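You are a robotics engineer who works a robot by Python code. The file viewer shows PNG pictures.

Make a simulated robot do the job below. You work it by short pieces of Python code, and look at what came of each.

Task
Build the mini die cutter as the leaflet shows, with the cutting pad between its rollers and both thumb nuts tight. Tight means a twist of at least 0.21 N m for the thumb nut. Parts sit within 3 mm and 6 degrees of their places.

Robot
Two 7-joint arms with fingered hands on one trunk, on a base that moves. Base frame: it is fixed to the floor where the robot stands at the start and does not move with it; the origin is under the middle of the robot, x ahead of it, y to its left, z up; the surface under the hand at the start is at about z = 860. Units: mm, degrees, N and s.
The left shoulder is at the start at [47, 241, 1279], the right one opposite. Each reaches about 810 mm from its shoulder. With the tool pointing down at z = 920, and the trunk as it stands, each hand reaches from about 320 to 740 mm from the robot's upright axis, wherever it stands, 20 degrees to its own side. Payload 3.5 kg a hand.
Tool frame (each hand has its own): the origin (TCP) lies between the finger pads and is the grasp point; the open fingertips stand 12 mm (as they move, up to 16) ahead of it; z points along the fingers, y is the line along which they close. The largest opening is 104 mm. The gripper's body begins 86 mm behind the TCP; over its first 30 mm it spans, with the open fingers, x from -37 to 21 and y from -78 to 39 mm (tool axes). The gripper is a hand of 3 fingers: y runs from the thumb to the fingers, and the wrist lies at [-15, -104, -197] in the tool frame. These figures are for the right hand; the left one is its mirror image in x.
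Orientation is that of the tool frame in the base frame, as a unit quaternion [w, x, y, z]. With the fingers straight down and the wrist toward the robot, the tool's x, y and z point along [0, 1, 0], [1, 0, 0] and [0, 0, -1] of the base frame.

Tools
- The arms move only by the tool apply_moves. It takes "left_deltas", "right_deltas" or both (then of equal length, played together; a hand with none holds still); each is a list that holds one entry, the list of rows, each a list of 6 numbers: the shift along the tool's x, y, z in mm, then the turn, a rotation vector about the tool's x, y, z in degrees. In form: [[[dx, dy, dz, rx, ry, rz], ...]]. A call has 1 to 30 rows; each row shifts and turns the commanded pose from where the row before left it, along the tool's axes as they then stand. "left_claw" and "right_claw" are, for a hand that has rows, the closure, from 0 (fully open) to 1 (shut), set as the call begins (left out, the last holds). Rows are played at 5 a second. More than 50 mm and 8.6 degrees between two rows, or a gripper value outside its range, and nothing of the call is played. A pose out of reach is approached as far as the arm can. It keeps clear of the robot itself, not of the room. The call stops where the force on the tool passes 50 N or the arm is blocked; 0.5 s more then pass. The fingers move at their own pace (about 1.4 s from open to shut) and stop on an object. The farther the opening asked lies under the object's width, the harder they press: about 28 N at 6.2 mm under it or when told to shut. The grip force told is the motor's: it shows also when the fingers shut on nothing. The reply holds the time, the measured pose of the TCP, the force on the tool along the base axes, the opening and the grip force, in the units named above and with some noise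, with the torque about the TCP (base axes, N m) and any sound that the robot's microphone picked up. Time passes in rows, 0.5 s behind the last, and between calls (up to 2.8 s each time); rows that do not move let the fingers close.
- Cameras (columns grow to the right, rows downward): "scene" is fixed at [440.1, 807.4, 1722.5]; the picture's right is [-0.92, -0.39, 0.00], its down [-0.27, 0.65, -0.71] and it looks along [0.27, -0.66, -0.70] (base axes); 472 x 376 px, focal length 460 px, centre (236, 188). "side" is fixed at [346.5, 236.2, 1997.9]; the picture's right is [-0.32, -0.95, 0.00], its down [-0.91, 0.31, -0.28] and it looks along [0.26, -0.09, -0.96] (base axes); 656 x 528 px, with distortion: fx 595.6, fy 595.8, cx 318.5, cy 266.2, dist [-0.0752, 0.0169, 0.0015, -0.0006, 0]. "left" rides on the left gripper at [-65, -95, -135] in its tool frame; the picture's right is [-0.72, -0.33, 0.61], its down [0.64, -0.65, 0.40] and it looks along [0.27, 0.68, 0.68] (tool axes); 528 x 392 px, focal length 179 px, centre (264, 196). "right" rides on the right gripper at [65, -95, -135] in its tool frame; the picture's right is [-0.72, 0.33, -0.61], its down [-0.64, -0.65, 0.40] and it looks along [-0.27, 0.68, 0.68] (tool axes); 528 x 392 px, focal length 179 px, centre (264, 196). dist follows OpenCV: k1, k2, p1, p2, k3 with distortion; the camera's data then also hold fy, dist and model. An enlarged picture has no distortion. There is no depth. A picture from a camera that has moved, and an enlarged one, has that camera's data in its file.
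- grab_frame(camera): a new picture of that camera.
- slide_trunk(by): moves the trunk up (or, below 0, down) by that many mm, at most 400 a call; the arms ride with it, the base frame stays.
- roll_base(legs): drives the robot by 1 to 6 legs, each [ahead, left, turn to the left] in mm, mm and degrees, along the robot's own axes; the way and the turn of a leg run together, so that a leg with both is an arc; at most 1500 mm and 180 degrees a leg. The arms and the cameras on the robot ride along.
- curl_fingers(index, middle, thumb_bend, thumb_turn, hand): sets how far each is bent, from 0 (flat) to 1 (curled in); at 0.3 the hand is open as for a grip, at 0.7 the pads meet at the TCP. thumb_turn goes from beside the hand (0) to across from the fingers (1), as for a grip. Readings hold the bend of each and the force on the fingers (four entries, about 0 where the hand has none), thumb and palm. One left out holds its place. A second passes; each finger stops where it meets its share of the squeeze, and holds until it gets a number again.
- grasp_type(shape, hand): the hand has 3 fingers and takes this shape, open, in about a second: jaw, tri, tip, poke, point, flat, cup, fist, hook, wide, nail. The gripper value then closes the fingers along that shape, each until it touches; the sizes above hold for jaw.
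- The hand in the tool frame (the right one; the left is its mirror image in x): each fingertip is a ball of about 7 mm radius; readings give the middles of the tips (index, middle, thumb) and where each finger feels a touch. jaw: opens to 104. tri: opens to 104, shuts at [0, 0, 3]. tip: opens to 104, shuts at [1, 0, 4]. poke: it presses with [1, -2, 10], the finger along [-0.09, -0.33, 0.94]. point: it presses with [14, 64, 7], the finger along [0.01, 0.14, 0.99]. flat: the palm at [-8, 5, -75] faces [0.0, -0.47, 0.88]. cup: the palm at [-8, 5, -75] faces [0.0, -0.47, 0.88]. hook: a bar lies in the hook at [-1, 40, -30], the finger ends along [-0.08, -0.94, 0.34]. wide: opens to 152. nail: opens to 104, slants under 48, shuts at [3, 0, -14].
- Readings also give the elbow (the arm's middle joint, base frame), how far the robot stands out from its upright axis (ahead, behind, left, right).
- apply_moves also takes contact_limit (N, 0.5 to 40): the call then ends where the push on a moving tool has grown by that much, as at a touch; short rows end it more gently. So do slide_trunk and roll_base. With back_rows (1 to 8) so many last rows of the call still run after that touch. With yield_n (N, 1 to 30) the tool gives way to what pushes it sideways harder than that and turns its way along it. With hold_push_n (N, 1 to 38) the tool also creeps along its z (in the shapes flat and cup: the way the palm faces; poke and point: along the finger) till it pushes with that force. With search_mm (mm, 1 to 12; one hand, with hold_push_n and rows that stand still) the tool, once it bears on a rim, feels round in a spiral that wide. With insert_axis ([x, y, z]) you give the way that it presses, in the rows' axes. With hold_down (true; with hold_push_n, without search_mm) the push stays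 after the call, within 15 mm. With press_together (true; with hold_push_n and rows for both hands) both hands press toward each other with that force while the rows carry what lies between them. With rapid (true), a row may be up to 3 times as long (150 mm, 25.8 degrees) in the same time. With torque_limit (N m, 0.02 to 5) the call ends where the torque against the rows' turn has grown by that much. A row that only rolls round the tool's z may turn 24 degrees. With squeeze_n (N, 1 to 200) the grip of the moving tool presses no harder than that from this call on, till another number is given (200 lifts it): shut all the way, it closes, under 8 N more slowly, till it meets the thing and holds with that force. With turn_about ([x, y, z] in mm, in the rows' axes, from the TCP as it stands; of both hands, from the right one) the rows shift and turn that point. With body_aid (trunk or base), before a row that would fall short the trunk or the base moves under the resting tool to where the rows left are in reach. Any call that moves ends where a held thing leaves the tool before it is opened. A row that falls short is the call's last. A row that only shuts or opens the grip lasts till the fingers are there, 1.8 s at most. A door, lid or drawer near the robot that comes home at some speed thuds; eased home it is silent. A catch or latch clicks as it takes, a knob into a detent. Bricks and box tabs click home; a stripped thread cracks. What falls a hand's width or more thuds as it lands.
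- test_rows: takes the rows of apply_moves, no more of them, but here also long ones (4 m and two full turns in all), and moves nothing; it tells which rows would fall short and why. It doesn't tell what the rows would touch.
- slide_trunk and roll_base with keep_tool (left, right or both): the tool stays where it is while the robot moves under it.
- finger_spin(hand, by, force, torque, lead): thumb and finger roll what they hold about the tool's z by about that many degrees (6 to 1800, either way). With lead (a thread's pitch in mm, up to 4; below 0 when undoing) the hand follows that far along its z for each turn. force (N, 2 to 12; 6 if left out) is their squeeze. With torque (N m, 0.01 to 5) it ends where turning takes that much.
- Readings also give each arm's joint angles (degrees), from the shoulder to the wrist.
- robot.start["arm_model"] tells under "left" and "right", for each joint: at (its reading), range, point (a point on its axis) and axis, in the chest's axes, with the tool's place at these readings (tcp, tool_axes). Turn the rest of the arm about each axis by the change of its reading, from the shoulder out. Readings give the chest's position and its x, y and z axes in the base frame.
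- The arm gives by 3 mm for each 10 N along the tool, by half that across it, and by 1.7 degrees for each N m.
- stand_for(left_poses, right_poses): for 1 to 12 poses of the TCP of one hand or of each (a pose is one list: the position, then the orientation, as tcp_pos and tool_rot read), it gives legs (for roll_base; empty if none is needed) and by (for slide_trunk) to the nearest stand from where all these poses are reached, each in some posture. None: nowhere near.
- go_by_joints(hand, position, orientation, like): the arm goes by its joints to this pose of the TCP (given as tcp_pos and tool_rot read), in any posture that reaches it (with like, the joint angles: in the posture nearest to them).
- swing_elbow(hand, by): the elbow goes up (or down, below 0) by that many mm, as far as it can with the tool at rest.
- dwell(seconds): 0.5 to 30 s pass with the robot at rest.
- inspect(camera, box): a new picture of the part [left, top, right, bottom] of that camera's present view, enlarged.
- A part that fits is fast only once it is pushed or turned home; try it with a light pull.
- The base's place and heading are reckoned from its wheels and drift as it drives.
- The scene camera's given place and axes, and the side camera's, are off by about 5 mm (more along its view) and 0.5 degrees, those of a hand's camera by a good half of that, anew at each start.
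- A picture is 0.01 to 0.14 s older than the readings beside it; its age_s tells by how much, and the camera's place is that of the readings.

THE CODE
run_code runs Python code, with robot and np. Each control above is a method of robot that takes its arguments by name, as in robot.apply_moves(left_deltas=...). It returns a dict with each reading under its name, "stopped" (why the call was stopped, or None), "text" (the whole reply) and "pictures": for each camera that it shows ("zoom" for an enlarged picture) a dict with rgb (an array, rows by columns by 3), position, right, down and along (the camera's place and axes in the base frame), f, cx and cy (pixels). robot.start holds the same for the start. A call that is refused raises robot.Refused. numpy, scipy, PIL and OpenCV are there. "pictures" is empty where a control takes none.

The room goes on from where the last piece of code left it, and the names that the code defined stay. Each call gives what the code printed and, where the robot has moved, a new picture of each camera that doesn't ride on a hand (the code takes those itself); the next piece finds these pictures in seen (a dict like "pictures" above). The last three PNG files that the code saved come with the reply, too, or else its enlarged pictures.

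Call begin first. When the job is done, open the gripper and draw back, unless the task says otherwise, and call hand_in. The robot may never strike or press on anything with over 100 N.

Request:
begin()

```text
The code runs in /workdir/runs/start0.
t: 0.0
left_tcp_pos: [394.0, 181.7, 1246.0]
left_tool_rot: [0.0, 0.707, 0.707, 0.0]
left_ft_force: [-0.6, -0.6, -0.2]
left_ft_torque: [0.04, -0.02, 0.0]
left_opening: 103.8
left_grasp_force: 0.1
left_shape: jaw
left_bend: [0.3, 0.3, 0.3, 0.97]
left_finger forces: [0.0, 0.1, 0.0, 0.0, 0.1, 0.1]
left_fingertips: [[-5.6, 58.2, 2.5], [11.5, 59.0, 4.5], [-0.4, -59.8, 2.4]]
left_joint angles: [93.9, 43.8, -50.2, 130.3, 76.3, -115.2, 74.1]
left_elbow: [282.1, 429.8, 1293.1]
right_tcp_pos: [420.9, -155.3, 1121.7]
right_tool_rot: [-0.001, 0.707, 0.707, 0.0]
right_ft_force: [-0.5, 0.5, 0.6]
right_ft_torque: [0.01, 0.0, 0.01]
right_opening: 103.9
right_grasp_force: 0.1
right_shape: jaw
right_bend: [0.3, 0.3, 0.3, 0.97]
right_finger forces: [0.0, 0.1, 0.1, 0.1, 0.1, 0.0]
right_fingertips: [[5.7, 58.2, 3.0], [-11.4, 59.1, 4.2], [0.2, -58.7, 2.1]]
right_joint angles: [63.2, 35.5, -46.2, 133.5, 45.2, -115.2, 65.8]
right_elbow: [279.5, -397.4, 1165.3]
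trunk travel left (down, up): [-375.0, 379.0]
robot x, y, heading: [-2.1, -0.1, -0.2]
stands out: [498.0, 240.0, 507.0, 473.0]
chest position: [27.4, 0.4, 1279.5]
chest axes: [[0.9972, 0.0, -0.0753], [0.0, 1.0, 0.0], [0.0753, 0.0, 0.9972]]
at 0 s; pictures: scene, side
```

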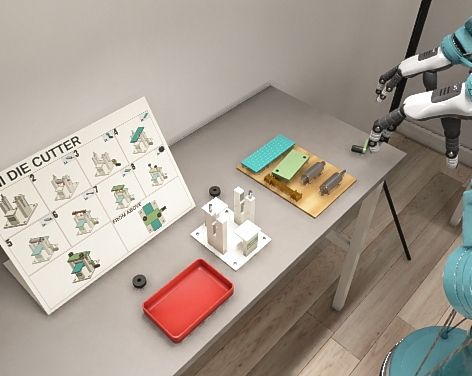

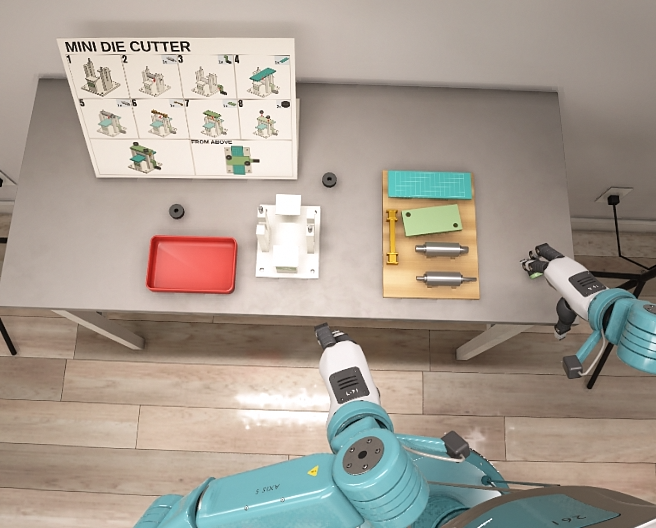

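```python
import numpy as np
from PIL import Image
def save(p,name):
    Image.fromarray(np.asarray(p['rgb']).astype(np.uint8)).save(name)
r=robot.inspect(camera='side',box=[55,30,305,185]); save(r['pictures']['zoom'],'a.png'); print(r['text'], r['pictures']['zoom']['rgb'].shape)
r=robot.inspect(camera='scene',box=[0,90,200,320]); save(r['pictures']['zoom'],'b.png')
print(robot.start.keys())
print(robot.start['arm_model'])
```

```text
2.55 times; it has an f, cx and cy of its own (527, 656, 3)
dict_keys(['stopped', 'text', 't', 'left_tcp_pos', 'left_tool_rot', 'left_ft_force', 'left_ft_torque', 'left_opening', 'left_grasp_force', 'left_shape', 'left_bend', 'left_finger forces', 'left_fingertips', 'left_joint angles', 'left_elbow', 'right_tcp_pos', 'right_tool_rot', 'right_ft_force', 'right_ft_torque', 'right_opening', 'right_grasp_force', 'right_shape', 'right_bend', 'right_finger forces', 'right_fingertips', 'right_joint angles', 'right_elbow', 'trunk travel left (down, up)', 'robot x, y, heading', 'stands out', 'chest position', 'chest axes', 'pictures', 'arm_model'])
{'left': {'at': [93.86, 43.81, -50.2, 130.25, 76.26, -115.17, 74.08], 'range': [[-66.0, 170.0], [-23.0, 147.0], [-147.0, 147.0], [2.0, 144.0], [-164.0, 164.0], [-115.0, 115.0], [-172.0, 172.0]], 'point': [[20.0, 173.5, 0.0], [20.0, 240.5, 0.0], [85.1, 303.2, 4.4], [251.2, 433.4, 34.0], [267.7, 360.7, 90.7], [250.1, 195.9, 182.2], [286.4, 196.0, 140.8]], 'axis': [[0.0, -1.0, 0.0], [-0.0673, 0.0, 0.9977], [-0.72, -0.6923, -0.0486], [0.4939, -0.4619, -0.7367], [0.0931, 0.8704, -0.4834], [-0.7225, -0.2749, -0.6343], [-0.6596, -0.0006, 0.7516]], 'slides': [False, False, False, False, False, False, False], 'tcp': [368.9, 180.9, -6.7], 'tool_axes': [[-0.0009, 1.0, 0.0001], [0.9972, 0.0009, 0.0745], [0.0745, 0.0001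, -0.9972]]}, 'right': {'at': [63.23, 35.55, -46.16, 133.51, 45.25, -115.16, 65.8], 'range': [[-66.0, 170.0], [-23.0, 147.0], [-147.0, 147.0], [2.0, 144.0], [-164.0, 164.0], [-115.0, 115.0], [-172.0, 172.0]], 'point': [[20.0, -173.5, 0.0], [20.0, -240.5, 0.0], [85.7, -293.1, -33.2], [258.8, -399.0, -98.2], [287.3, -325.9, -47.1], [286.9, -169.6, 59.6], [323.2, -169.6, 18.3]], 'axis': [[0.0, -1.0, 0.0], [-0.4504, 0.0, -0.8928], [0.7264, -0.5813, -0.3665], [-0.0346, -0.5636, 0.8254], [-0.0024, 0.8259, 0.5638], [0.6854, -0.4092, 0.6023], [0.6601, -0.0001, -0.7512]], 'slides': [False, False, False, False, False, False, False], 'tcp': [405.8, -154.5, -129.2], 'tool_axes': [[-0.0005, 1.0, -0.0006], [0.9972, 0.0005, 0.0751], [0.0751, -0.0006, -0.9972]]}}
at 0 s; pictures: a.png, b.png
```

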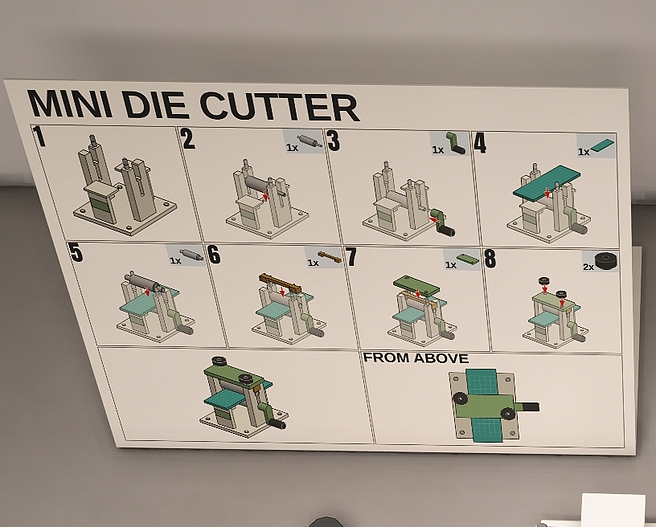

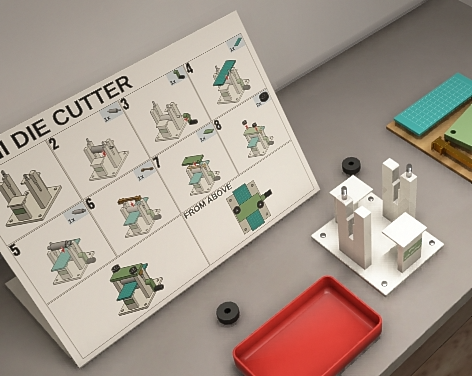

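```python
def zoom(cam,box,name=None):
    r=robot.inspect(camera=cam,box=[int(b) for b in box]); p=r['pictures']['zoom']
    if name: save(p,name)
    return p
zoom('side',[62,48,182,142],'a.png')
zoom('side',[175,48,295,142],'b.png')
zoom('side',[105,130,275,185],'c.png')
```

```text
at 0 s; pictures: a.png, b.png, c.png
```

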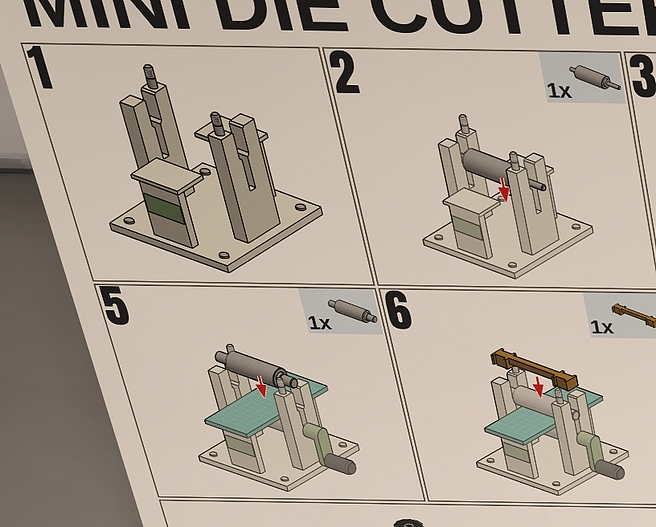

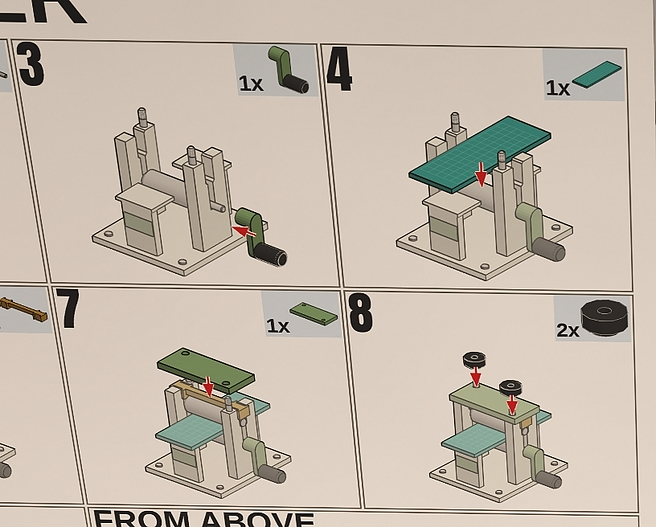

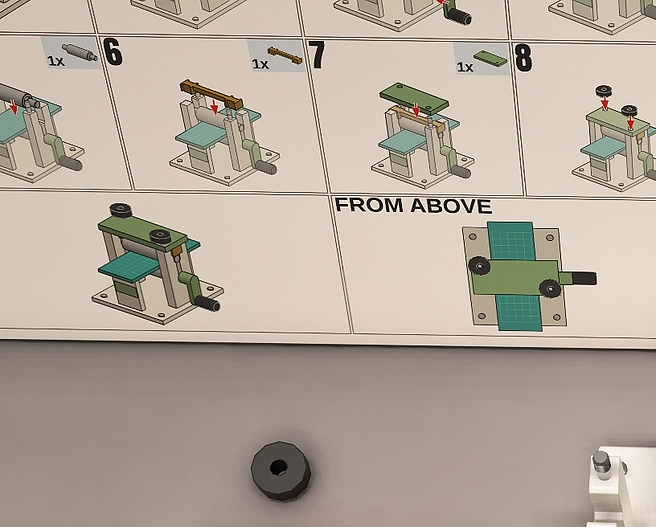

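```python
zoom('side',[235,180,345,290],'a.png')
zoom('side',[370,160,500,305],'b.png')
zoom('scene',[180,175,290,280],'c.png')
```

```text
at 0 s; pictures: a.png, b.png, c.png
```

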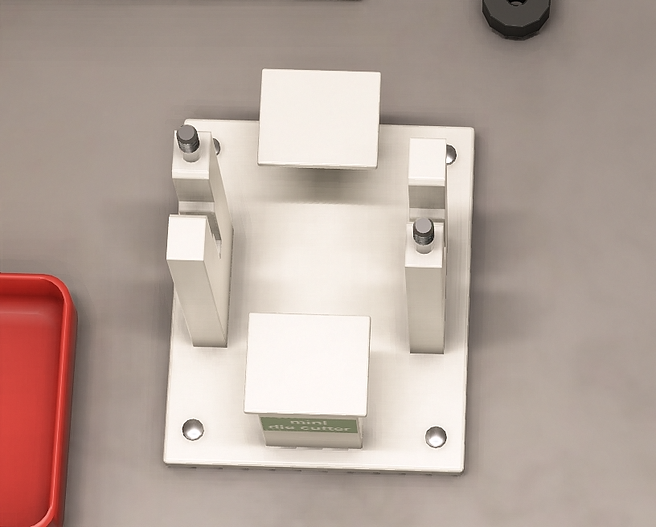

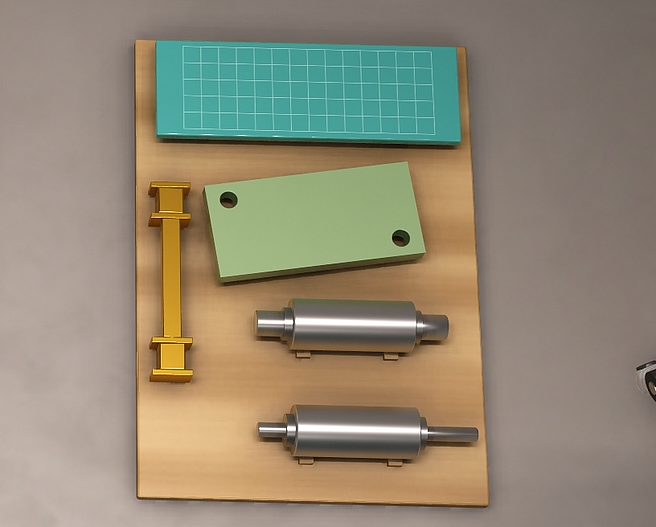

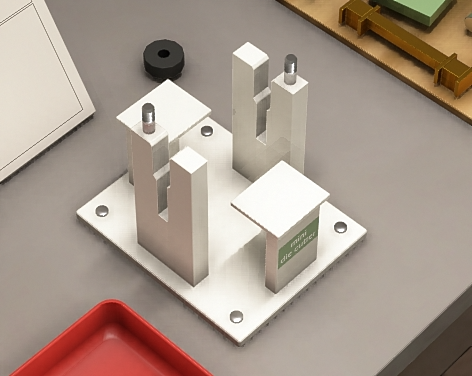

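```python
zoom('scene',[230,125,365,225],'a.png')
zoom('scene',[330,115,410,175],'b.png')
zoom('side',[490,220,590,300],'c.png')
```

```text
at 0 s; pictures: a.png, b.png, c.png
```

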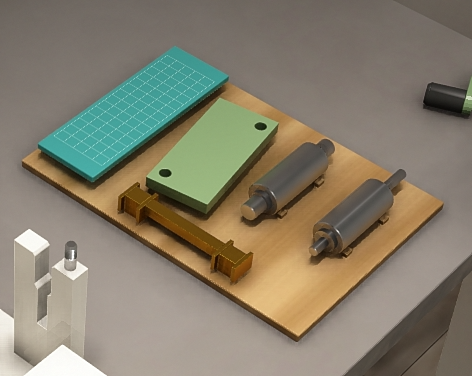

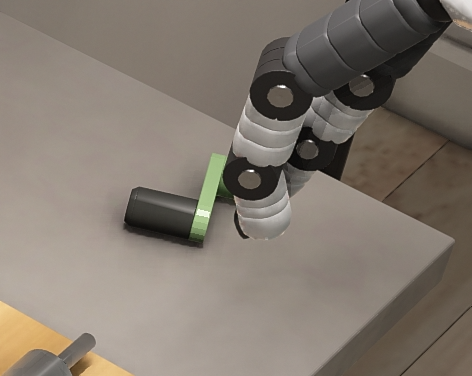

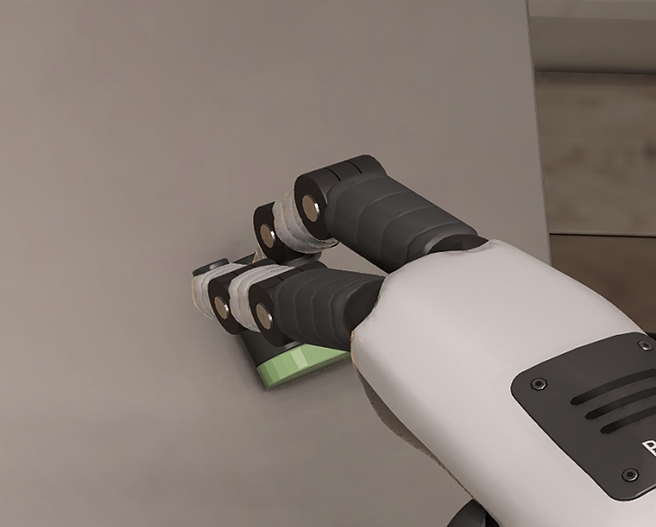

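```python
import cv2, json
from scipy.spatial.transform import Rotation as Rot
np.set_printoptions(precision=2,suppress=True)
def ray(p,u,v):
    f=p['f']; fy=p.get('fy',f) or f
    x=(u-p['cx'])/f; y=(v-p['cy'])/fy
    if p.get('dist') is not None:
        K=np.array([[f,0,p['cx']],[0,fy,p['cy']],[0,0,1.]])
        x,y=cv2.undistortPoints(np.array([[[u,v]]],float),K,np.array(p['dist'],float))[0,0]
    d=np.array(p['right'])*x+np.array(p['down'])*y+np.array(p['along'])
    return np.array(p['position'],float), d/np.linalg.norm(d)
def onz(p,u,v,z):
    o,d=ray(p,u,v); return o+d*(z-o[2])/d[2]
def proj(p,P):
    q=np.array(P,float)-np.array(p['position'])
    R=np.array([p['right'],p['down'],p['along']],float)
    c=q@np.linalg.inv(R)
    x,y=c[0]/c[2],c[1]/c[2]
    if p.get('dist') is not None:
        k1,k2,p1,p2,k3=p['dist']; r2=x*x+y*y; s=1+k1*r2+k2*r2*r2+k3*r2**3
        x,y=x*s+2*p1*x*y+p2*(r2+2*x*x), y*s+p1*(r2+2*y*y)+2*p2*x*y
    return np.array([p['cx']+p['f']*x,p['cy']+(p.get('fy') or p['f'])*y])
def tri(obs):
    A=np.zeros((3,3));b=np.zeros(3);rs=[]
    for p,u,v in obs:
        o,d=ray(p,u,v); M=np.eye(3)-np.outer(d,d); A+=M;b+=M@o;rs.append((o,M))
    P=np.linalg.solve(A,b)
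    return P,[round(float(np.linalg.norm(M@(P-o))),2) for o,M in rs]
def grab(cam,name=None):
    p=robot.grab_frame(camera=cam)['pictures'][cam]
    if name: save(p,name)
    return p
pl=grab('left','a.png'); pr=grab('right','b.png')
for p in (pl,pr,robot.start['pictures']['side'],robot.start['pictures']['scene']):
    print({k:v for k,v in p.items() if k!='rgb'})
S1=zoom('side',[235,180,345,290]);C1=zoom('scene',[180,175,290,280])
S2=zoom('side',[370,160,500,305]);C2=zoom('scene',[230,125,365,225])
print({k:v for k,v in S1.items() if k!='rgb'})
for n,a,b in [('studL',(187,132),(148,108)),('studR',(423,226),(291,60)),('scr',(192,429),(236,316)),('scr',(436,437),(340,227)),('table c',(244,412),(278,235)),('table c',(367,414),(329,196)),('table',(249,313),(231,203)),('table',(370,316),(282,161)),('base',(163,462),(243,343)),('base',(464,471),(368,226))]:
    print(n,tri([(S1,*a),(C1,*b)]))
for n,a,b in [('hole',(228,199),(165,173)),('hole',(401,238),(260,126)),('board',(137,497),(298,337)),('board',(489,505),(444,203)),('board',(135,40),(22,160)),('pad',(156,41),(38,143)),('pad',(457,47),(176,46)),('pad',(460,143),(229,76)),('pad',(156,137),(92,177))]:
    print(n,tri([(S2,*a),(C2,*b)]))
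```

```text
{'position': array([ 300.3,  117.2, 1381.8]), 'right': array([-0.33, -0.72, -0.61]), 'down': array([-0.65,  0.64, -0.4 ]), 'along': array([ 0.68,  0.27, -0.68]), 'f': 178.6, 'cx': 264.0, 'cy': 196.0, 'age_s': 0.045}
{'position': array([ 327.6,  -89.7, 1255. ]), 'right': array([ 0.33, -0.72,  0.61]), 'down': array([-0.65, -0.64, -0.4 ]), 'along': array([ 0.68, -0.27, -0.68]), 'f': 178.6, 'cx': 264.0, 'cy': 196.0, 'age_s': 0.037}
{'position': array([ 346.5,  236.2, 1997.9]), 'right': array([-0.32, -0.95,  0.  ]), 'down': array([-0.91,  0.31, -0.28]), 'along': array([ 0.26, -0.09, -0.96]), 'f': 595.6, 'cx': 318.5, 'cy': 266.2, 'fy': 595.8, 'dist': array([-0.08,  0.02,  0.  , -0.  ,  0.  ]), 'model': 'radial', 'age_s': 0.101}
{'position': array([ 440.1,  807.4, 1722.5]), 'right': array([-0.92, -0.39,  0.  ]), 'down': array([-0.27,  0.65, -0.71]), 'along': array([ 0.27, -0.66, -0.7 ]), 'f': 460.5, 'cx': 236.0, 'cy': 188.0, 'age_s': 0.072}
{'position': array([ 346.5,  236.2, 1997.9]), 'right': array([-0.32, -0.95,  0.  ]), 'down': array([-0.91,  0.31, -0.28]), 'along': array([ 0.26, -0.09, -0.96]), 'f': 2847.7, 'cx': 464.6, 'cy': 413.4, 'age_s': 0.101}
studL (array([ 753.34,  205.9 , 1002.76]), [1.57, 1.57])
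studR (array([ 689.63,  134.3 , 1001.85]), [1.61, 1.61])
scr (array([681.87, 239.09, 873.44]), [0.94, 0.94])
scr (array([646.71, 145.39, 871.83]), [0.83, 0.83])
table c (array([662.74, 217.83, 938.7 ]), [0.56, 0.56])
table c (array([647.17, 172.78, 933.63]), [1.33, 1.33])
table (array([700.44, 203.66, 936.32]), [1.37, 1.37])
table (array([684.09, 159.19, 936.05]), [1.26, 1.26])
base (array([671.74, 254.57, 871.29]), [2.12, 2.12])
base (array([629.07, 139.39, 874.2 ]), [0.5, 0.5])
hole (array([690.5 , -70.49, 891.  ]), [1.41, 1.41])
hole (array([ 639.24, -152.15,  890.01]), [0.98, 0.98])
board (array([553.72,  32.22, 868.81]), [1.11, 1.11])
board (array([ 488.11, -146.07,  867.34]), [1.23, 1.23])
board (array([804.41, -60.68, 872.54]), [1.07, 1.07])
pad (array([793.61, -67.47, 888.45]), [0.97, 0.97])
pad (array([ 734.99, -227.12,  886.86]), [1.63, 1.63])
pad (array([ 681.39, -205.91,  886.97]), [0.93, 0.93])
pad (array([739.85, -46.78, 888.62]), [0.2, 0.2])
at 0 s; pictures: a.png, b.png
```

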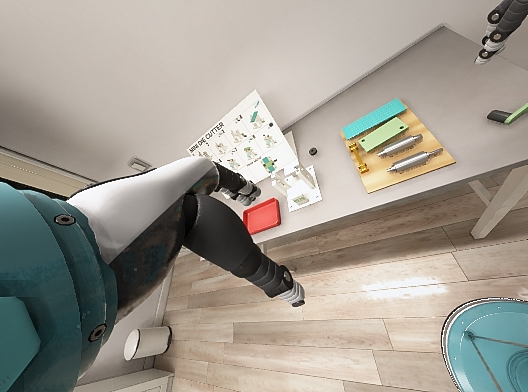

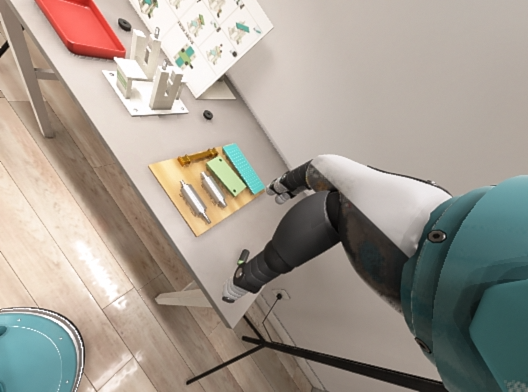

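```python
S0=robot.start['pictures']['side'];C0=robot.start['pictures']['scene']
a=onz(S0,20,308,862);b=onz(S0,550,324,862);print(a,b,np.degrees(np.arctan2(*(a-b)[[0,1]])))
print('nutL',tri([(S0,177,211),(C0,139,280)]));print('nutR',tri([(S0,329,179),(C0,214,190)]))
print('crank',onz(C0,357,149,870))
print('leaflet',onz(S0,95,178,862),onz(S0,297,180,862),tri([(S0,295,39),(C0,144,96)]))
print('legs',onz(S0,137,347,0),onz(S0,462,358,0))
zoom('left',[470,85,528,135],'a.png')
zoom('right',[215,235,275,300],'b.png')
zoom('side',[440,262,490,296],'c.png')
```

```text
[766.75 716.85 862.  ] [ 398.31 -259.9   862.  ] 20.66736527696737
nutL (array([853.95, 364.17, 878.77]), [0.04, 0.04])
nutR (array([819.36,  51.2 , 879.7 ]), [0.26, 0.26])
crank [ 513.81 -268.31  870.  ]
leaflet [990.78 511.21 862.  ] [846.55 111.84 862.  ] (array([ 982.05,   60.89, 1130.13]), [0.26, 0.26])
legs [821.36 722.56   0.  ] [ 430.8  -302.84    0.  ]
at 0 s; pictures: a.png, b.png, c.png
```

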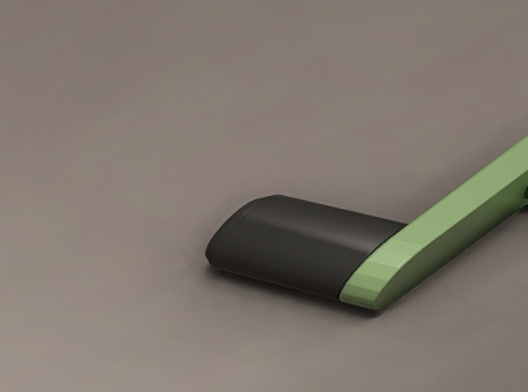

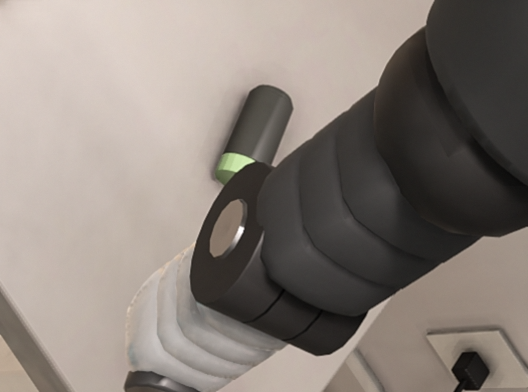

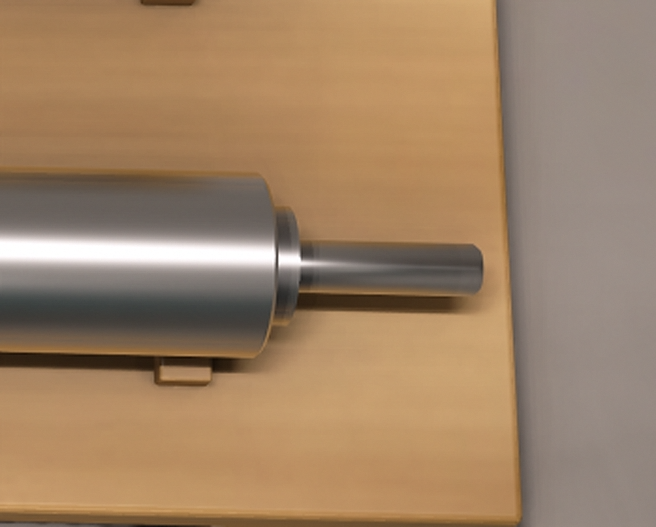

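```python
r=robot.roll_base(legs=[[160,250,0],[0,0,-20.3]])
print(r['text'])
```

```text
t: 3.0
left_tcp_pos: [593.1, 275.0, 1245.9]
left_tool_rot: [-0.001, 0.823, 0.568, 0.0]
left_ft_force: [-0.4, -0.1, -0.6]
left_ft_torque: [0.05, -0.02, 0.03]
left_opening: 103.8
left_grasp_force: 0.0
left_shape: jaw
left_bend: [0.3, 0.3, 0.3, 0.97]
left_finger forces: [0.0, 0.1, 0.0, 0.0, 0.0, 0.0]
left_fingertips: [[-5.6, 58.2, 2.5], [11.5, 59.0, 4.5], [-0.4, -59.8, 2.4]]
left_joint angles: [93.9, 43.8, -50.2, 130.2, 76.3, -115.2, 74.1]
left_elbow: [577.3, 550.1, 1295.9]
right_tcp_pos: [498.2, -47.8, 1121.8]
right_tool_rot: [0.0, 0.823, 0.568, 0.0]
right_ft_force: [-0.2, 0.0, 1.2]
right_ft_torque: [0.02, -0.02, -0.02]
right_opening: 103.9
right_grasp_force: 0.2
right_shape: jaw
right_bend: [0.3, 0.3, 0.3, 0.97]
right_finger forces: [0.0, 0.1, 0.1, 0.1, 0.0, 0.0]
right_fingertips: [[5.7, 58.2, 3.0], [-11.4, 59.1, 4.2], [0.2, -58.7, 2.1]]
right_joint angles: [63.2, 35.6, -46.1, 133.6, 45.3, -115.1, 65.8]
right_elbow: [277.3, -226.8, 1163.1]
trunk travel left (down, up): [-375.0, 379.0]
robot x, y, heading: [161.1, 245.2, -21.0]
stands out: [498.0, 240.0, 506.0, 474.0]
chest position: [185.0, 237.4, 1281.3]
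chest axes: [[0.9316, -0.3556, -0.0753], [0.3566, 0.9342, 0.0006], [0.0701, -0.0274, 0.9972]]
at 3 s; pictures: scene, side
```

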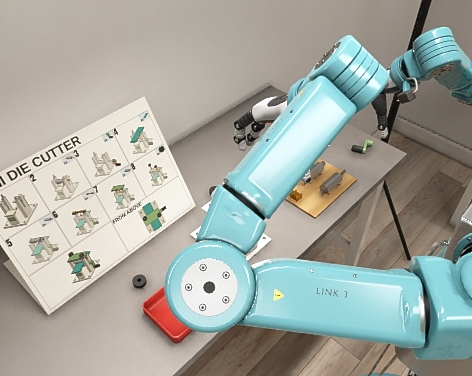

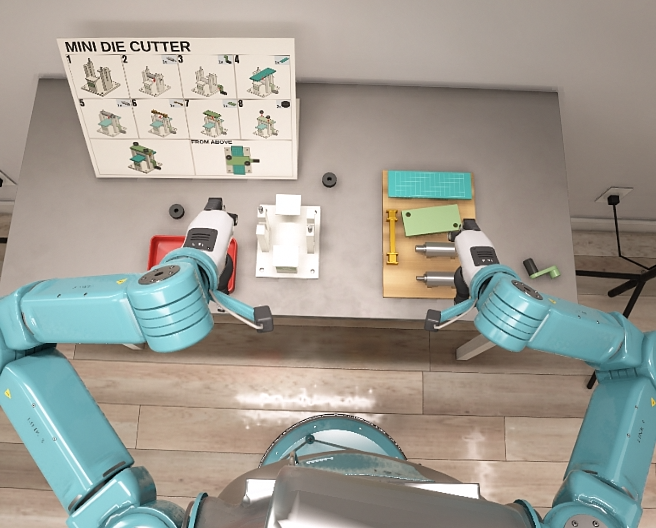

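```python
def q2R(q): return Rot.from_quat([q[1],q[2],q[3],q[0]]).as_matrix()
def R2q(R):
    q=Rot.from_matrix(R).as_quat(); return [float(q[3]),float(q[0]),float(q[1]),float(q[2])]
LAST={'r':r}
def upd(r):
    if 'right_tcp_pos' in r: LAST['r']=r
    return r
def pose(h,r=None):
    r=r or LAST['r']; return np.array(r[h+'_tcp_pos'],float),q2R(r[h+'_tool_rot'])
g=robot.grab_frame(camera='right'); print(g.keys(), g['text'])
print(repr(r['right_tcp_pos']),repr(r['right_tool_rot']), [repr(x) for x in g['pictures']['right']['right']], [repr(x) for x in g['pictures']['right']['position']])
save(g['pictures']['right'],'b.png')
zoom('side',[505,240,580,300],'a.png')
grab('left','c.png')
```

```text
dict_keys(['stopped', 'text', 'taken', 'pictures']) taken
[498.2, -47.8, 1121.8] [0.0, 0.823, 0.568, 0.0] ['np.float64(0.0487)', 'np.float64(-0.7894)', 'np.float64(0.612)'] ['np.float64(433.8)', 'np.float64(47.0)', 'np.float64(1256.4)']
at 3 s; pictures: b.png, a.png, c.png
```

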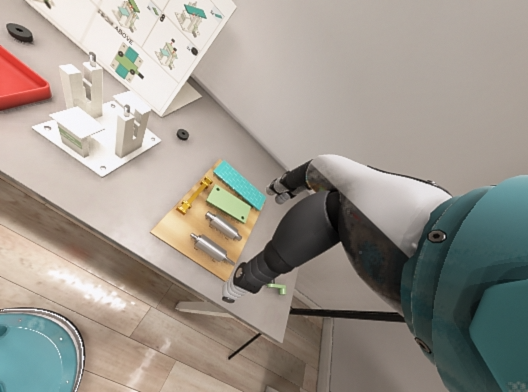

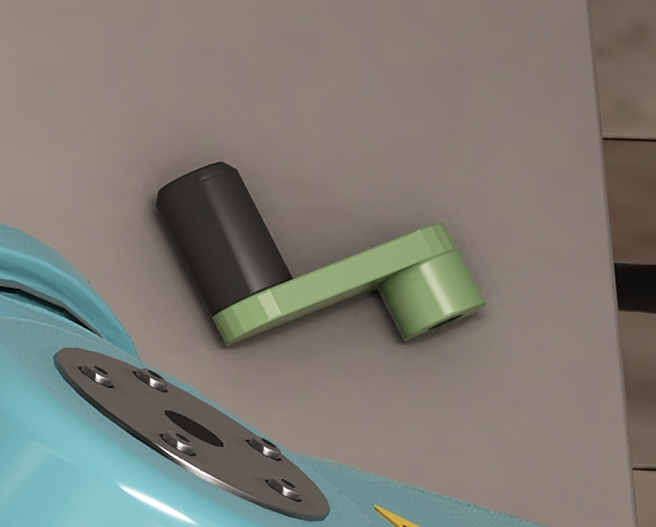

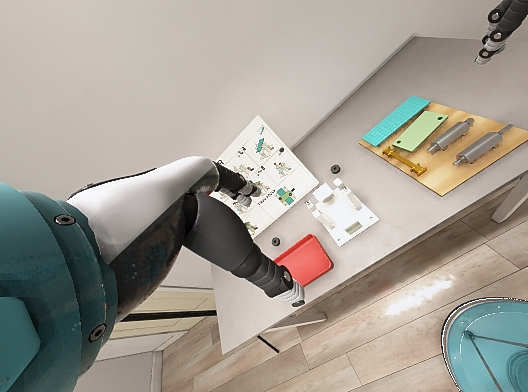

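```python
TH=np.radians(-20.3)
U=np.array([np.cos(TH),np.sin(TH),0]);V=np.array([-np.sin(TH),np.cos(TH),0]);Z=np.array([0,0,1.])
O=np.array([721.5,170.1,0.])
def W(u,v,z): return O+U*u+V*v+Z*z
def T(P): d=np.array(P,float)-O; return np.array([d@U,d@V,d[2]])
def Rv(ax,deg): ax=np.array(ax,float); return Rot.from_rotvec(ax/np.linalg.norm(ax)*np.radians(deg)).as_matrix()
def Rdown(yaw=0,pitch=0,roll=0):
    # yaw about z (ccw), pitch about tool x, roll about tool y
    R=np.column_stack([V,U,-Z])
    return Rv(Z,yaw)@R@Rv([1,0,0],pitch)@Rv([0,1,0],roll)
def rows_to(p0,R0,p1,R1,step=30,astep=6,n=None):
    rv=Rot.from_matrix(R0.T@R1).as_rotvec(); ang=np.degrees(np.linalg.norm(rv))
    n=n or max(1,int(np.ceil(max(np.linalg.norm(p1-p0)/step,ang/astep))))
    rows=[];R=R0.copy();dR=Rot.from_rotvec(rv/n).as_matrix()
    for i in range(n):
        rows.append([float(x) for x in np.r_[R.T@(p1-p0)/n,np.degrees(rv/n)]]);R=R@dR
    return rows
def brief(h,r=None):
    r=r or LAST['r'];p,R=pose(h,r)
    e=Rot.from_matrix(R@Rdown().T).as_rotvec(degrees=True)
    f=np.array(r[h+'_ft_force']);tq=np.array(r[h+'_ft_torque'])
    print(h,'T',T(p),'rot(UVZ)',np.array([e@U,e@V,e[2]]),'F',np.array([f@U,f@V,f[2]]),'Tq',np.array([tq@U,tq@V,tq[2]]),'open',r[h+'_opening'],'grip',r[h+'_grasp_force'],'stop',r['stopped'])
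    for l in r['text'].split('\n'):
        k=l.split(':')[0]
        if not(k.startswith('left_') or k.startswith('right_') or k in('t','trunk travel left (down, up)','robot x, y, heading','stands out','chest position','chest axes')): print('   >',l)
def play(h,rows,claw=None,quiet=False,**kw):
    for i in range(0,len(rows),30):
        a={h+'_deltas':[rows[i:i+30]]}
        if claw is not None: a[h+'_claw']=float(claw)
        r=upd(robot.apply_moves(**a,**kw))
        if r['stopped']: break
    if not quiet or r['stopped']: brief(h)
    return r
def go(h,p=None,R=None,step=30,astep=6,claw=None,n=None,tail=0,**kw):
    p0,R0=pose(h); p=p0 if p is None else np.array(p,float); R=R0 if R is None else R
    return play(h,rows_to(p0,R0,p,R,step,astep,n)+[[0]*6]*tail,claw,**kw)
def rel(h,du=0,dv=0,dz=0,**kw):
    return go(h,pose(h)[0]+U*du+V*dv+Z*dz,**kw)
def test(h,p,R):
    p0,R0=pose(h); r=robot.test_rows(**{h+'_deltas':[rows_to(p0,R0,np.array(p,float),R,45,8)[:30]]}); print(r['text']); return r
def joints(h): print(h,LAST['r'][h+'_joint angles'],'elbow',T(LAST['r'][h+'_elbow']))
brief('left');brief('right');print(T([161,245,0]))
test('left',W(-250,270,1030),Rdown())
go('left',W(-250,270,1030),Rdown()); joints('left')
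```

```text
left T [-156.82   53.84 1245.9 ] rot(UVZ) [ 0.07  0.09 -0.48] F [-0.34 -0.23 -0.6 ] Tq [ 0.05 -0.    0.03] open 103.8 grip 0.0 stop None
right T [-133.83 -281.84 1121.8 ] rot(UVZ) [ 0.    0.   -0.48] F [-0.19 -0.07  1.2 ] Tq [ 0.03 -0.01 -0.02] open 103.9 grip 0.2 stop None
[-551.67 -124.21    0.  ]
left hand would fall short: row 3, 4, 5, 6, 7, 8 (row 3: joint 4 at its end (1 is at the shoulder); short by 17.0 mm and 0.0 degrees; the last pose is in reach with the trunk moved by 50.0 mm; with body_aid the robot looks for a place from which the rows are in reach)
left fingertips at the last pose, as now bent (base frame): [[633.0, 486.0, 1028.0], [640.0, 501.0, 1027.0], [526.0, 532.0, 1029.0]]
left T [-186.24  125.59 1178.6 ] rot(UVZ) [ 0.    0.   -0.64] F [ 1.06  1.46 -0.3 ] Tq [0.04 0.04 0.02] open 103.8 grip 0.1 stop None
   > left hand out of reach, approached as far as the arm can: row 4 (row 4: joint 4 at its end (1 is at the shoulder); short by 15.0 mm and 0.0 degrees)
   > left joints allow a turn about the tool's z of: [230.0, -120.0]
left [90.3, 70.1, -58.6, 144.0, 76.0, -95.8, 69.5] elbow [-373.82  392.59 1283.9 ]
at 4 s; pictures: scene, side
```

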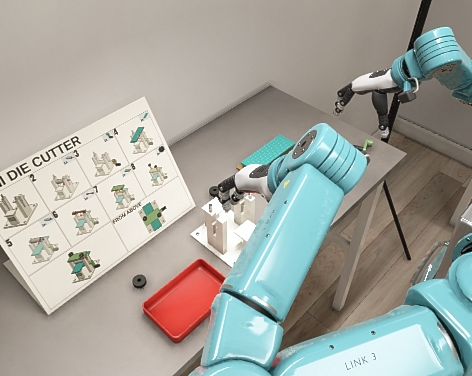

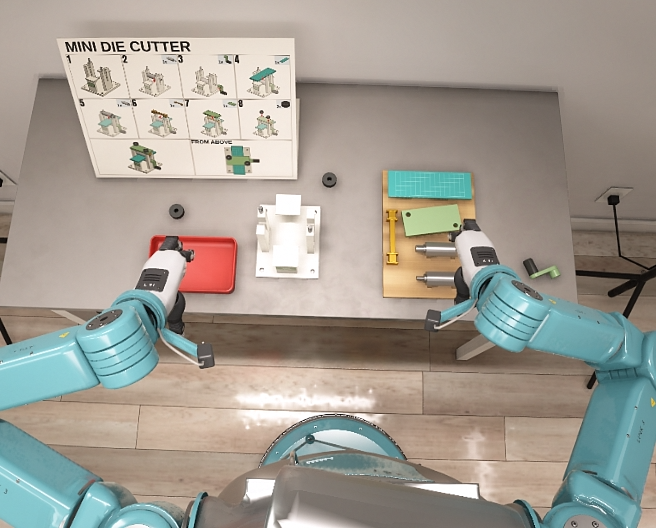

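```python
for p in [W(-170,230,980),W(-200,330,980),W(-170,300,1000)]:
    test('left',p,Rdown())
```

```text
left hand would fall short: row 1, 2 (row 1: joint 4 at its end (1 is at the shoulder); short by 34.0 mm and 0.0 degrees; another posture of the arm reaches the last pose; with body_aid the robot looks for a place from which the rows are in reach)
left fingertips at the last pose, as now bent (base frame): [[694.0, 419.0, 976.0], [700.0, 435.0, 975.0], [586.0, 465.0, 978.0]]
left hand would fall short: row 1, 2 (row 1: joint 4 at its end (1 is at the shoulder); short by 31.0 mm and 0.0 degrees; another posture of the arm reaches the last pose; with body_aid the robot looks for a place from which the rows are in reach)
left fingertips at the last pose, as now bent (base frame): [[700.0, 523.0, 976.0], [706.0, 539.0, 975.0], [592.0, 569.0, 978.0]]
every row is in reach
left fingertips at the last pose, as now bent (base frame): [[718.0, 485.0, 996.0], [724.0, 500.0, 995.0], [610.0, 530.0, 998.0]]
at 4 s; pictures: scene, side
```

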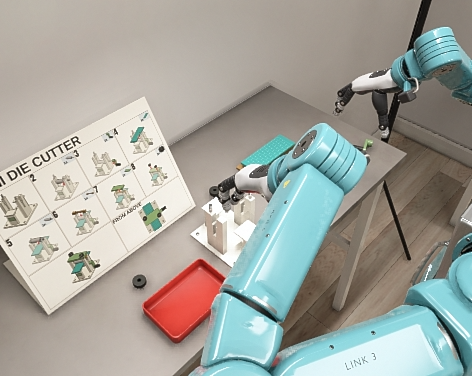

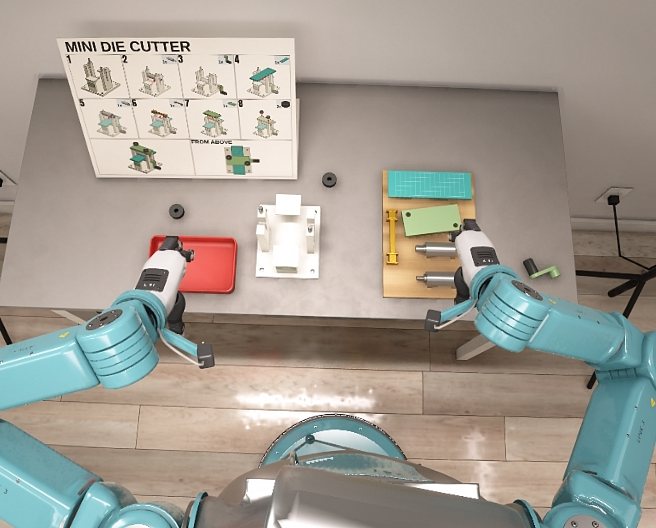

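```python
go('left',W(-170,300,1000),Rdown()); joints('left')
test('right',W(-40,-130,1060),Rdown())
go('right',W(-40,-130,1060),Rdown()); joints('right')
grab('right','a.png');grab('left','b.png')
```

```text
left T [-170.83  298.68 1000.2 ] rot(UVZ) [-0.03  0.16  0.35] F [-0.29  0.21 -0.1 ] Tq [-0.   -0.02  0.01] open 103.8 grip 0.0 stop None
   > left joints allow a turn about the tool's z of: [200.0, -130.0]
left [62.1, 99.0, -78.4, 126.8, 54.0, -41.5, 46.7] elbow [-512.59  418.67 1294.9 ]
every row is in reach
right fingertips at the last pose, as now bent (base frame): [[695.0, 47.0, 1056.0], [690.0, 31.0, 1055.0], [583.0, 82.0, 1057.0]]
right T [ -39.86 -128.3  1056.6 ] rot(UVZ) [-0.16 -0.03 -0.16] F [ 0.34 -0.62 -0.4 ] Tq [ 0.02 -0.02 -0.01] open 103.9 grip 0.0 stop None
   > right joints allow a turn about the tool's z of: [90.0, -130.0]
right [75.1, 12.5, -72.0, 97.4, 36.0, -95.8, 72.1] elbow [-225.32 -403.75 1192.2 ]
at 9 s; pictures: scene, side, a.png, b.png
```

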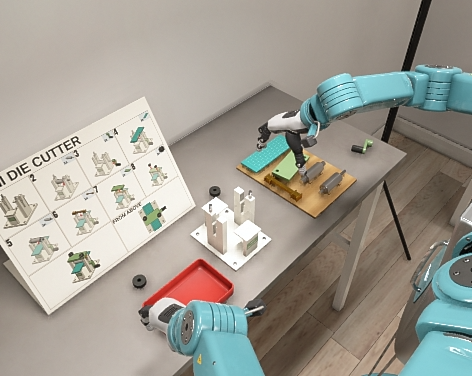

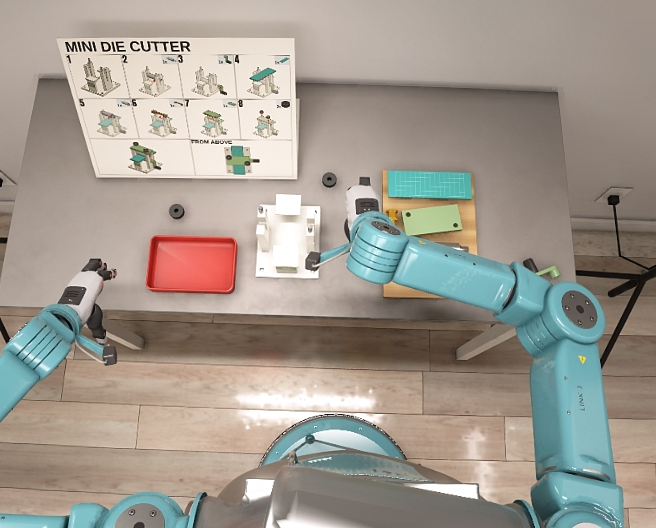

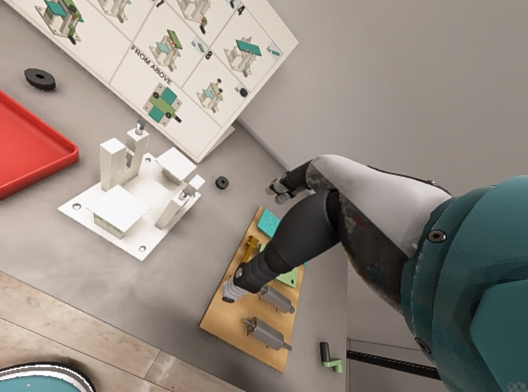

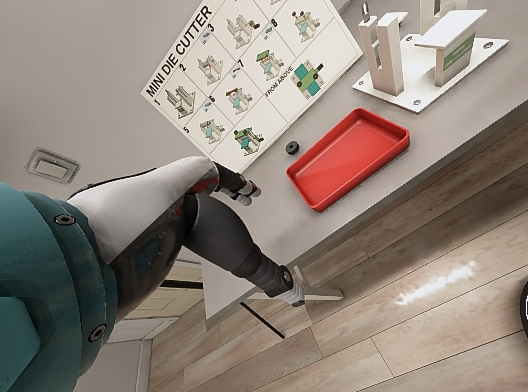

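```python
SIZE={'left':(528,392),'right':(528,392),'side':(656,528),'scene':(472,376)}
def look_raw(cam,P,size):
    g=grab(cam); o=np.array(g['position']); d=np.array(P)-o; d/=np.linalg.norm(d)
    up=Z if abs(d[2])<0.9 else U
    rt=np.cross(d,up);rt/=np.linalg.norm(rt);dn=np.cross(d,rt)
    pts=np.array([proj(g,P+size/2*(np.cos(a)*rt+np.sin(a)*dn)) for a in np.linspace(0,6.28,16)])
    w,h=SIZE[cam]
    lo=np.maximum(pts.min(0),0);hi=np.minimum(pts.max(0),[w,h])
    return zoom(cam,[np.floor(lo[0]),np.floor(lo[1]),np.ceil(hi[0]),np.ceil(hi[1])])
def rectify(p,P,size,N=800,up=None):
    o=np.array(p['position']); d=np.array(P)-o; L=np.linalg.norm(d); d/=L
    if up is None: up=Z if abs(d[2])<0.9 else U
    rt=np.cross(d,up);rt/=np.linalg.norm(rt);dn=np.cross(d,rt)
    f=N*L/size
    Kv=np.array([[f,0,N/2],[0,f,N/2],[0,0,1]]);Ks=np.array([[p['f'],0,p['cx']],[0,p['f'],p['cy']],[0,0,1]])
    Rs=np.array([p['right'],p['down'],p['along']]);Rvv=np.array([rt,dn,d])
    H=Ks@np.linalg.inv(Rs.T)@Rvv.T@np.linalg.inv(Kv)
    im=cv2.warpPerspective(np.asarray(p['rgb']).astype(np.uint8),H,(N,N),flags=cv2.INTER_CUBIC|cv2.WARP_INVERSE_MAP)
    return dict(rgb=im,position=o,right=rt,down=dn,along=d,f=f,cx=N/2,cy=N/2)
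def look(cam,P,size,name=None,N=800,up=None):
    p=look_raw(cam,np.array(P,float),size); q=rectify(p,P,size,N,up); q['raw']=p;q['cam']=cam
    if name: save(q,name)
    return q
A1=look('right',W(0,0,930),210,'a.png')
A2=look('left',W(0,0,930),210,'b.png')
A3=look('scene',W(0,0,930),210,'c.png')
```

```text
at 9 s; pictures: a.png, b.png, c.png
```

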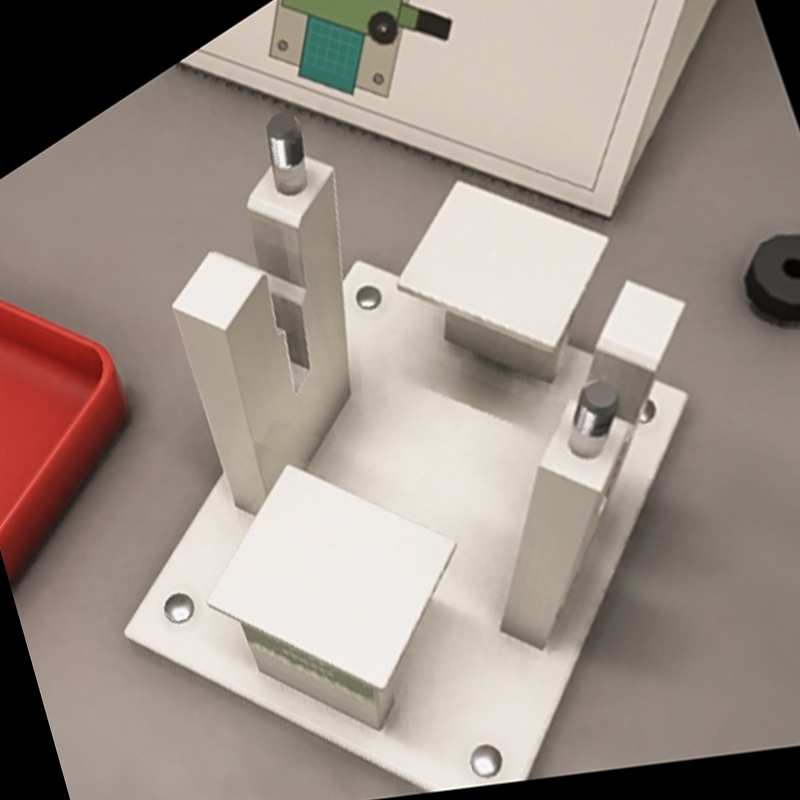

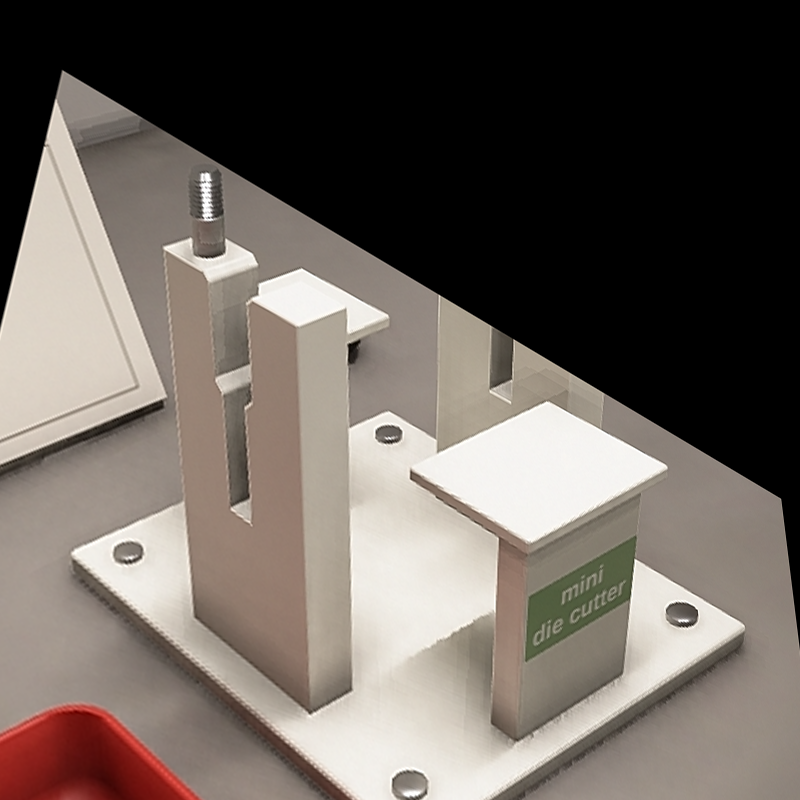

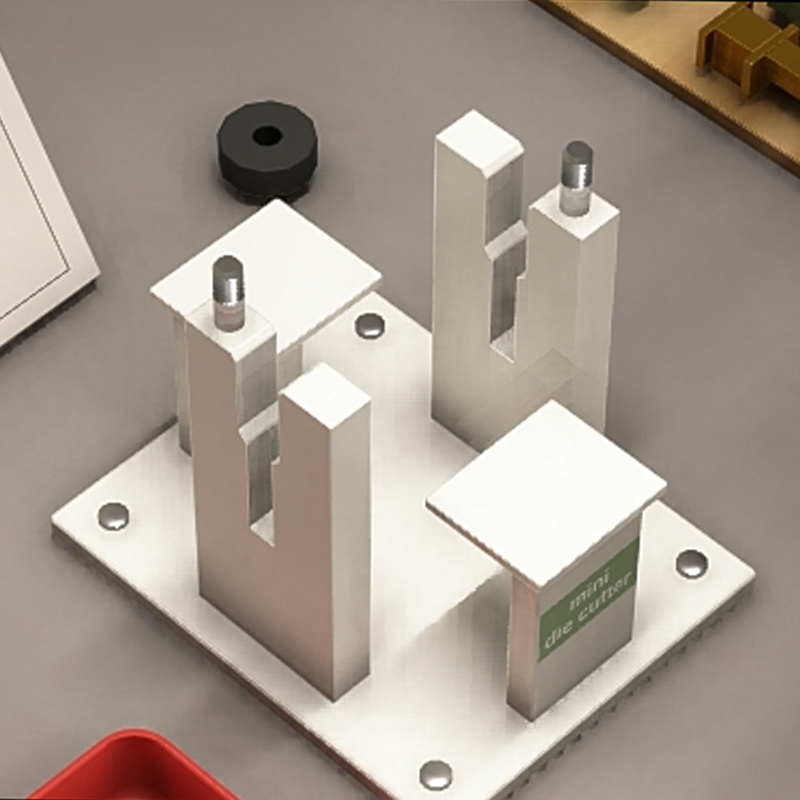

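```python
def goto(h,p,R=None,tol=0.5,**kw):
    p=np.array(p,float); R=pose(h)[1] if R is None else R
    q=kw.pop('quiet',False)
    r=go(h,p,R,tail=1,quiet=True,**kw)
    if r['stopped'] or 'out of reach' in r['text']:
        brief(h); return r
    for i in range(2):
        p0,R0=pose(h)
        if np.linalg.norm(p0-p)<tol and np.degrees(np.linalg.norm(Rot.from_matrix(R0.T@R).as_rotvec()))<0.3: break
        r=go(h,p,R,tail=1,quiet=True,**kw)
        if r['stopped']: break
    if not q: brief(h)
    return r
upd(robot.dwell(seconds=0.5));brief('right')
VIEWS=[]
def addview(cam,name=None,P=None,size=215):
    q=look(cam,W(0,0,930) if P is None else P,size,name)
    if cam in('left','right'): q['pose']=pose(cam)
    VIEWS.append(q); return q
addview('right');addview('scene')
goto('right',W(0,-70,1090),Rdown()); addview('right','a.png')
goto('right',W(20,-150,1060),Rdown(45)); addview('right','b.png')
test('right',W(50,-120,1070),Rdown(80))
goto('right',W(50,-120,1070),Rdown(80)); addview('right','c.png'); joints('right')
```

```text
right T [ -40.15 -128.4  1056.6 ] rot(UVZ) [ 0.09 -0.07 -0.06] F [-0.84 -0.31 -0.1 ] Tq [ 0.02 -0.    0.02] open 103.9 grip 0.1 stop None
right T [  -0.71  -69.57 1090.8 ] rot(UVZ) [-0.28  0.2  -0.06] F [0.28 0.1  0.9 ] Tq [-0.   -0.02  0.03] open 103.9 grip 0.1 stop None
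   > right joints allow a turn about the tool's z of: [50.0, -100.0]
right T [  20.5  -150.54 1059.6 ] rot(UVZ) [ 0.19 -0.13 44.64] F [ 0.41  0.04 -0.2 ] Tq [0.01 0.   0.03] open 103.9 grip 0.0 stop None
   > right joints allow a turn about the tool's z of: [120.0, -60.0]
every row is in reach
right fingertips at the last pose, as now bent (base frame): [[750.0, 93.0, 1067.0], [765.0, 86.0, 1066.0], [696.0, -11.0, 1068.0]]
right T [  50.39 -120.08 1070.7 ] rot(UVZ) [ 0.07  0.1  79.81] F [ 1.5 -0.3  0.6] Tq [-0.02  0.    0.  ] open 103.9 grip 0.1 stop None
   > right joints allow a turn about the tool's z of: [130.0, 0.0]
right [85.0, -1.0, -59.5, 32.6, 88.2, -74.8, -53.5] elbow [-212.51 -336.64 1244.1 ]
at 18 s; pictures: scene, side, a.png, b.png, c.png
```

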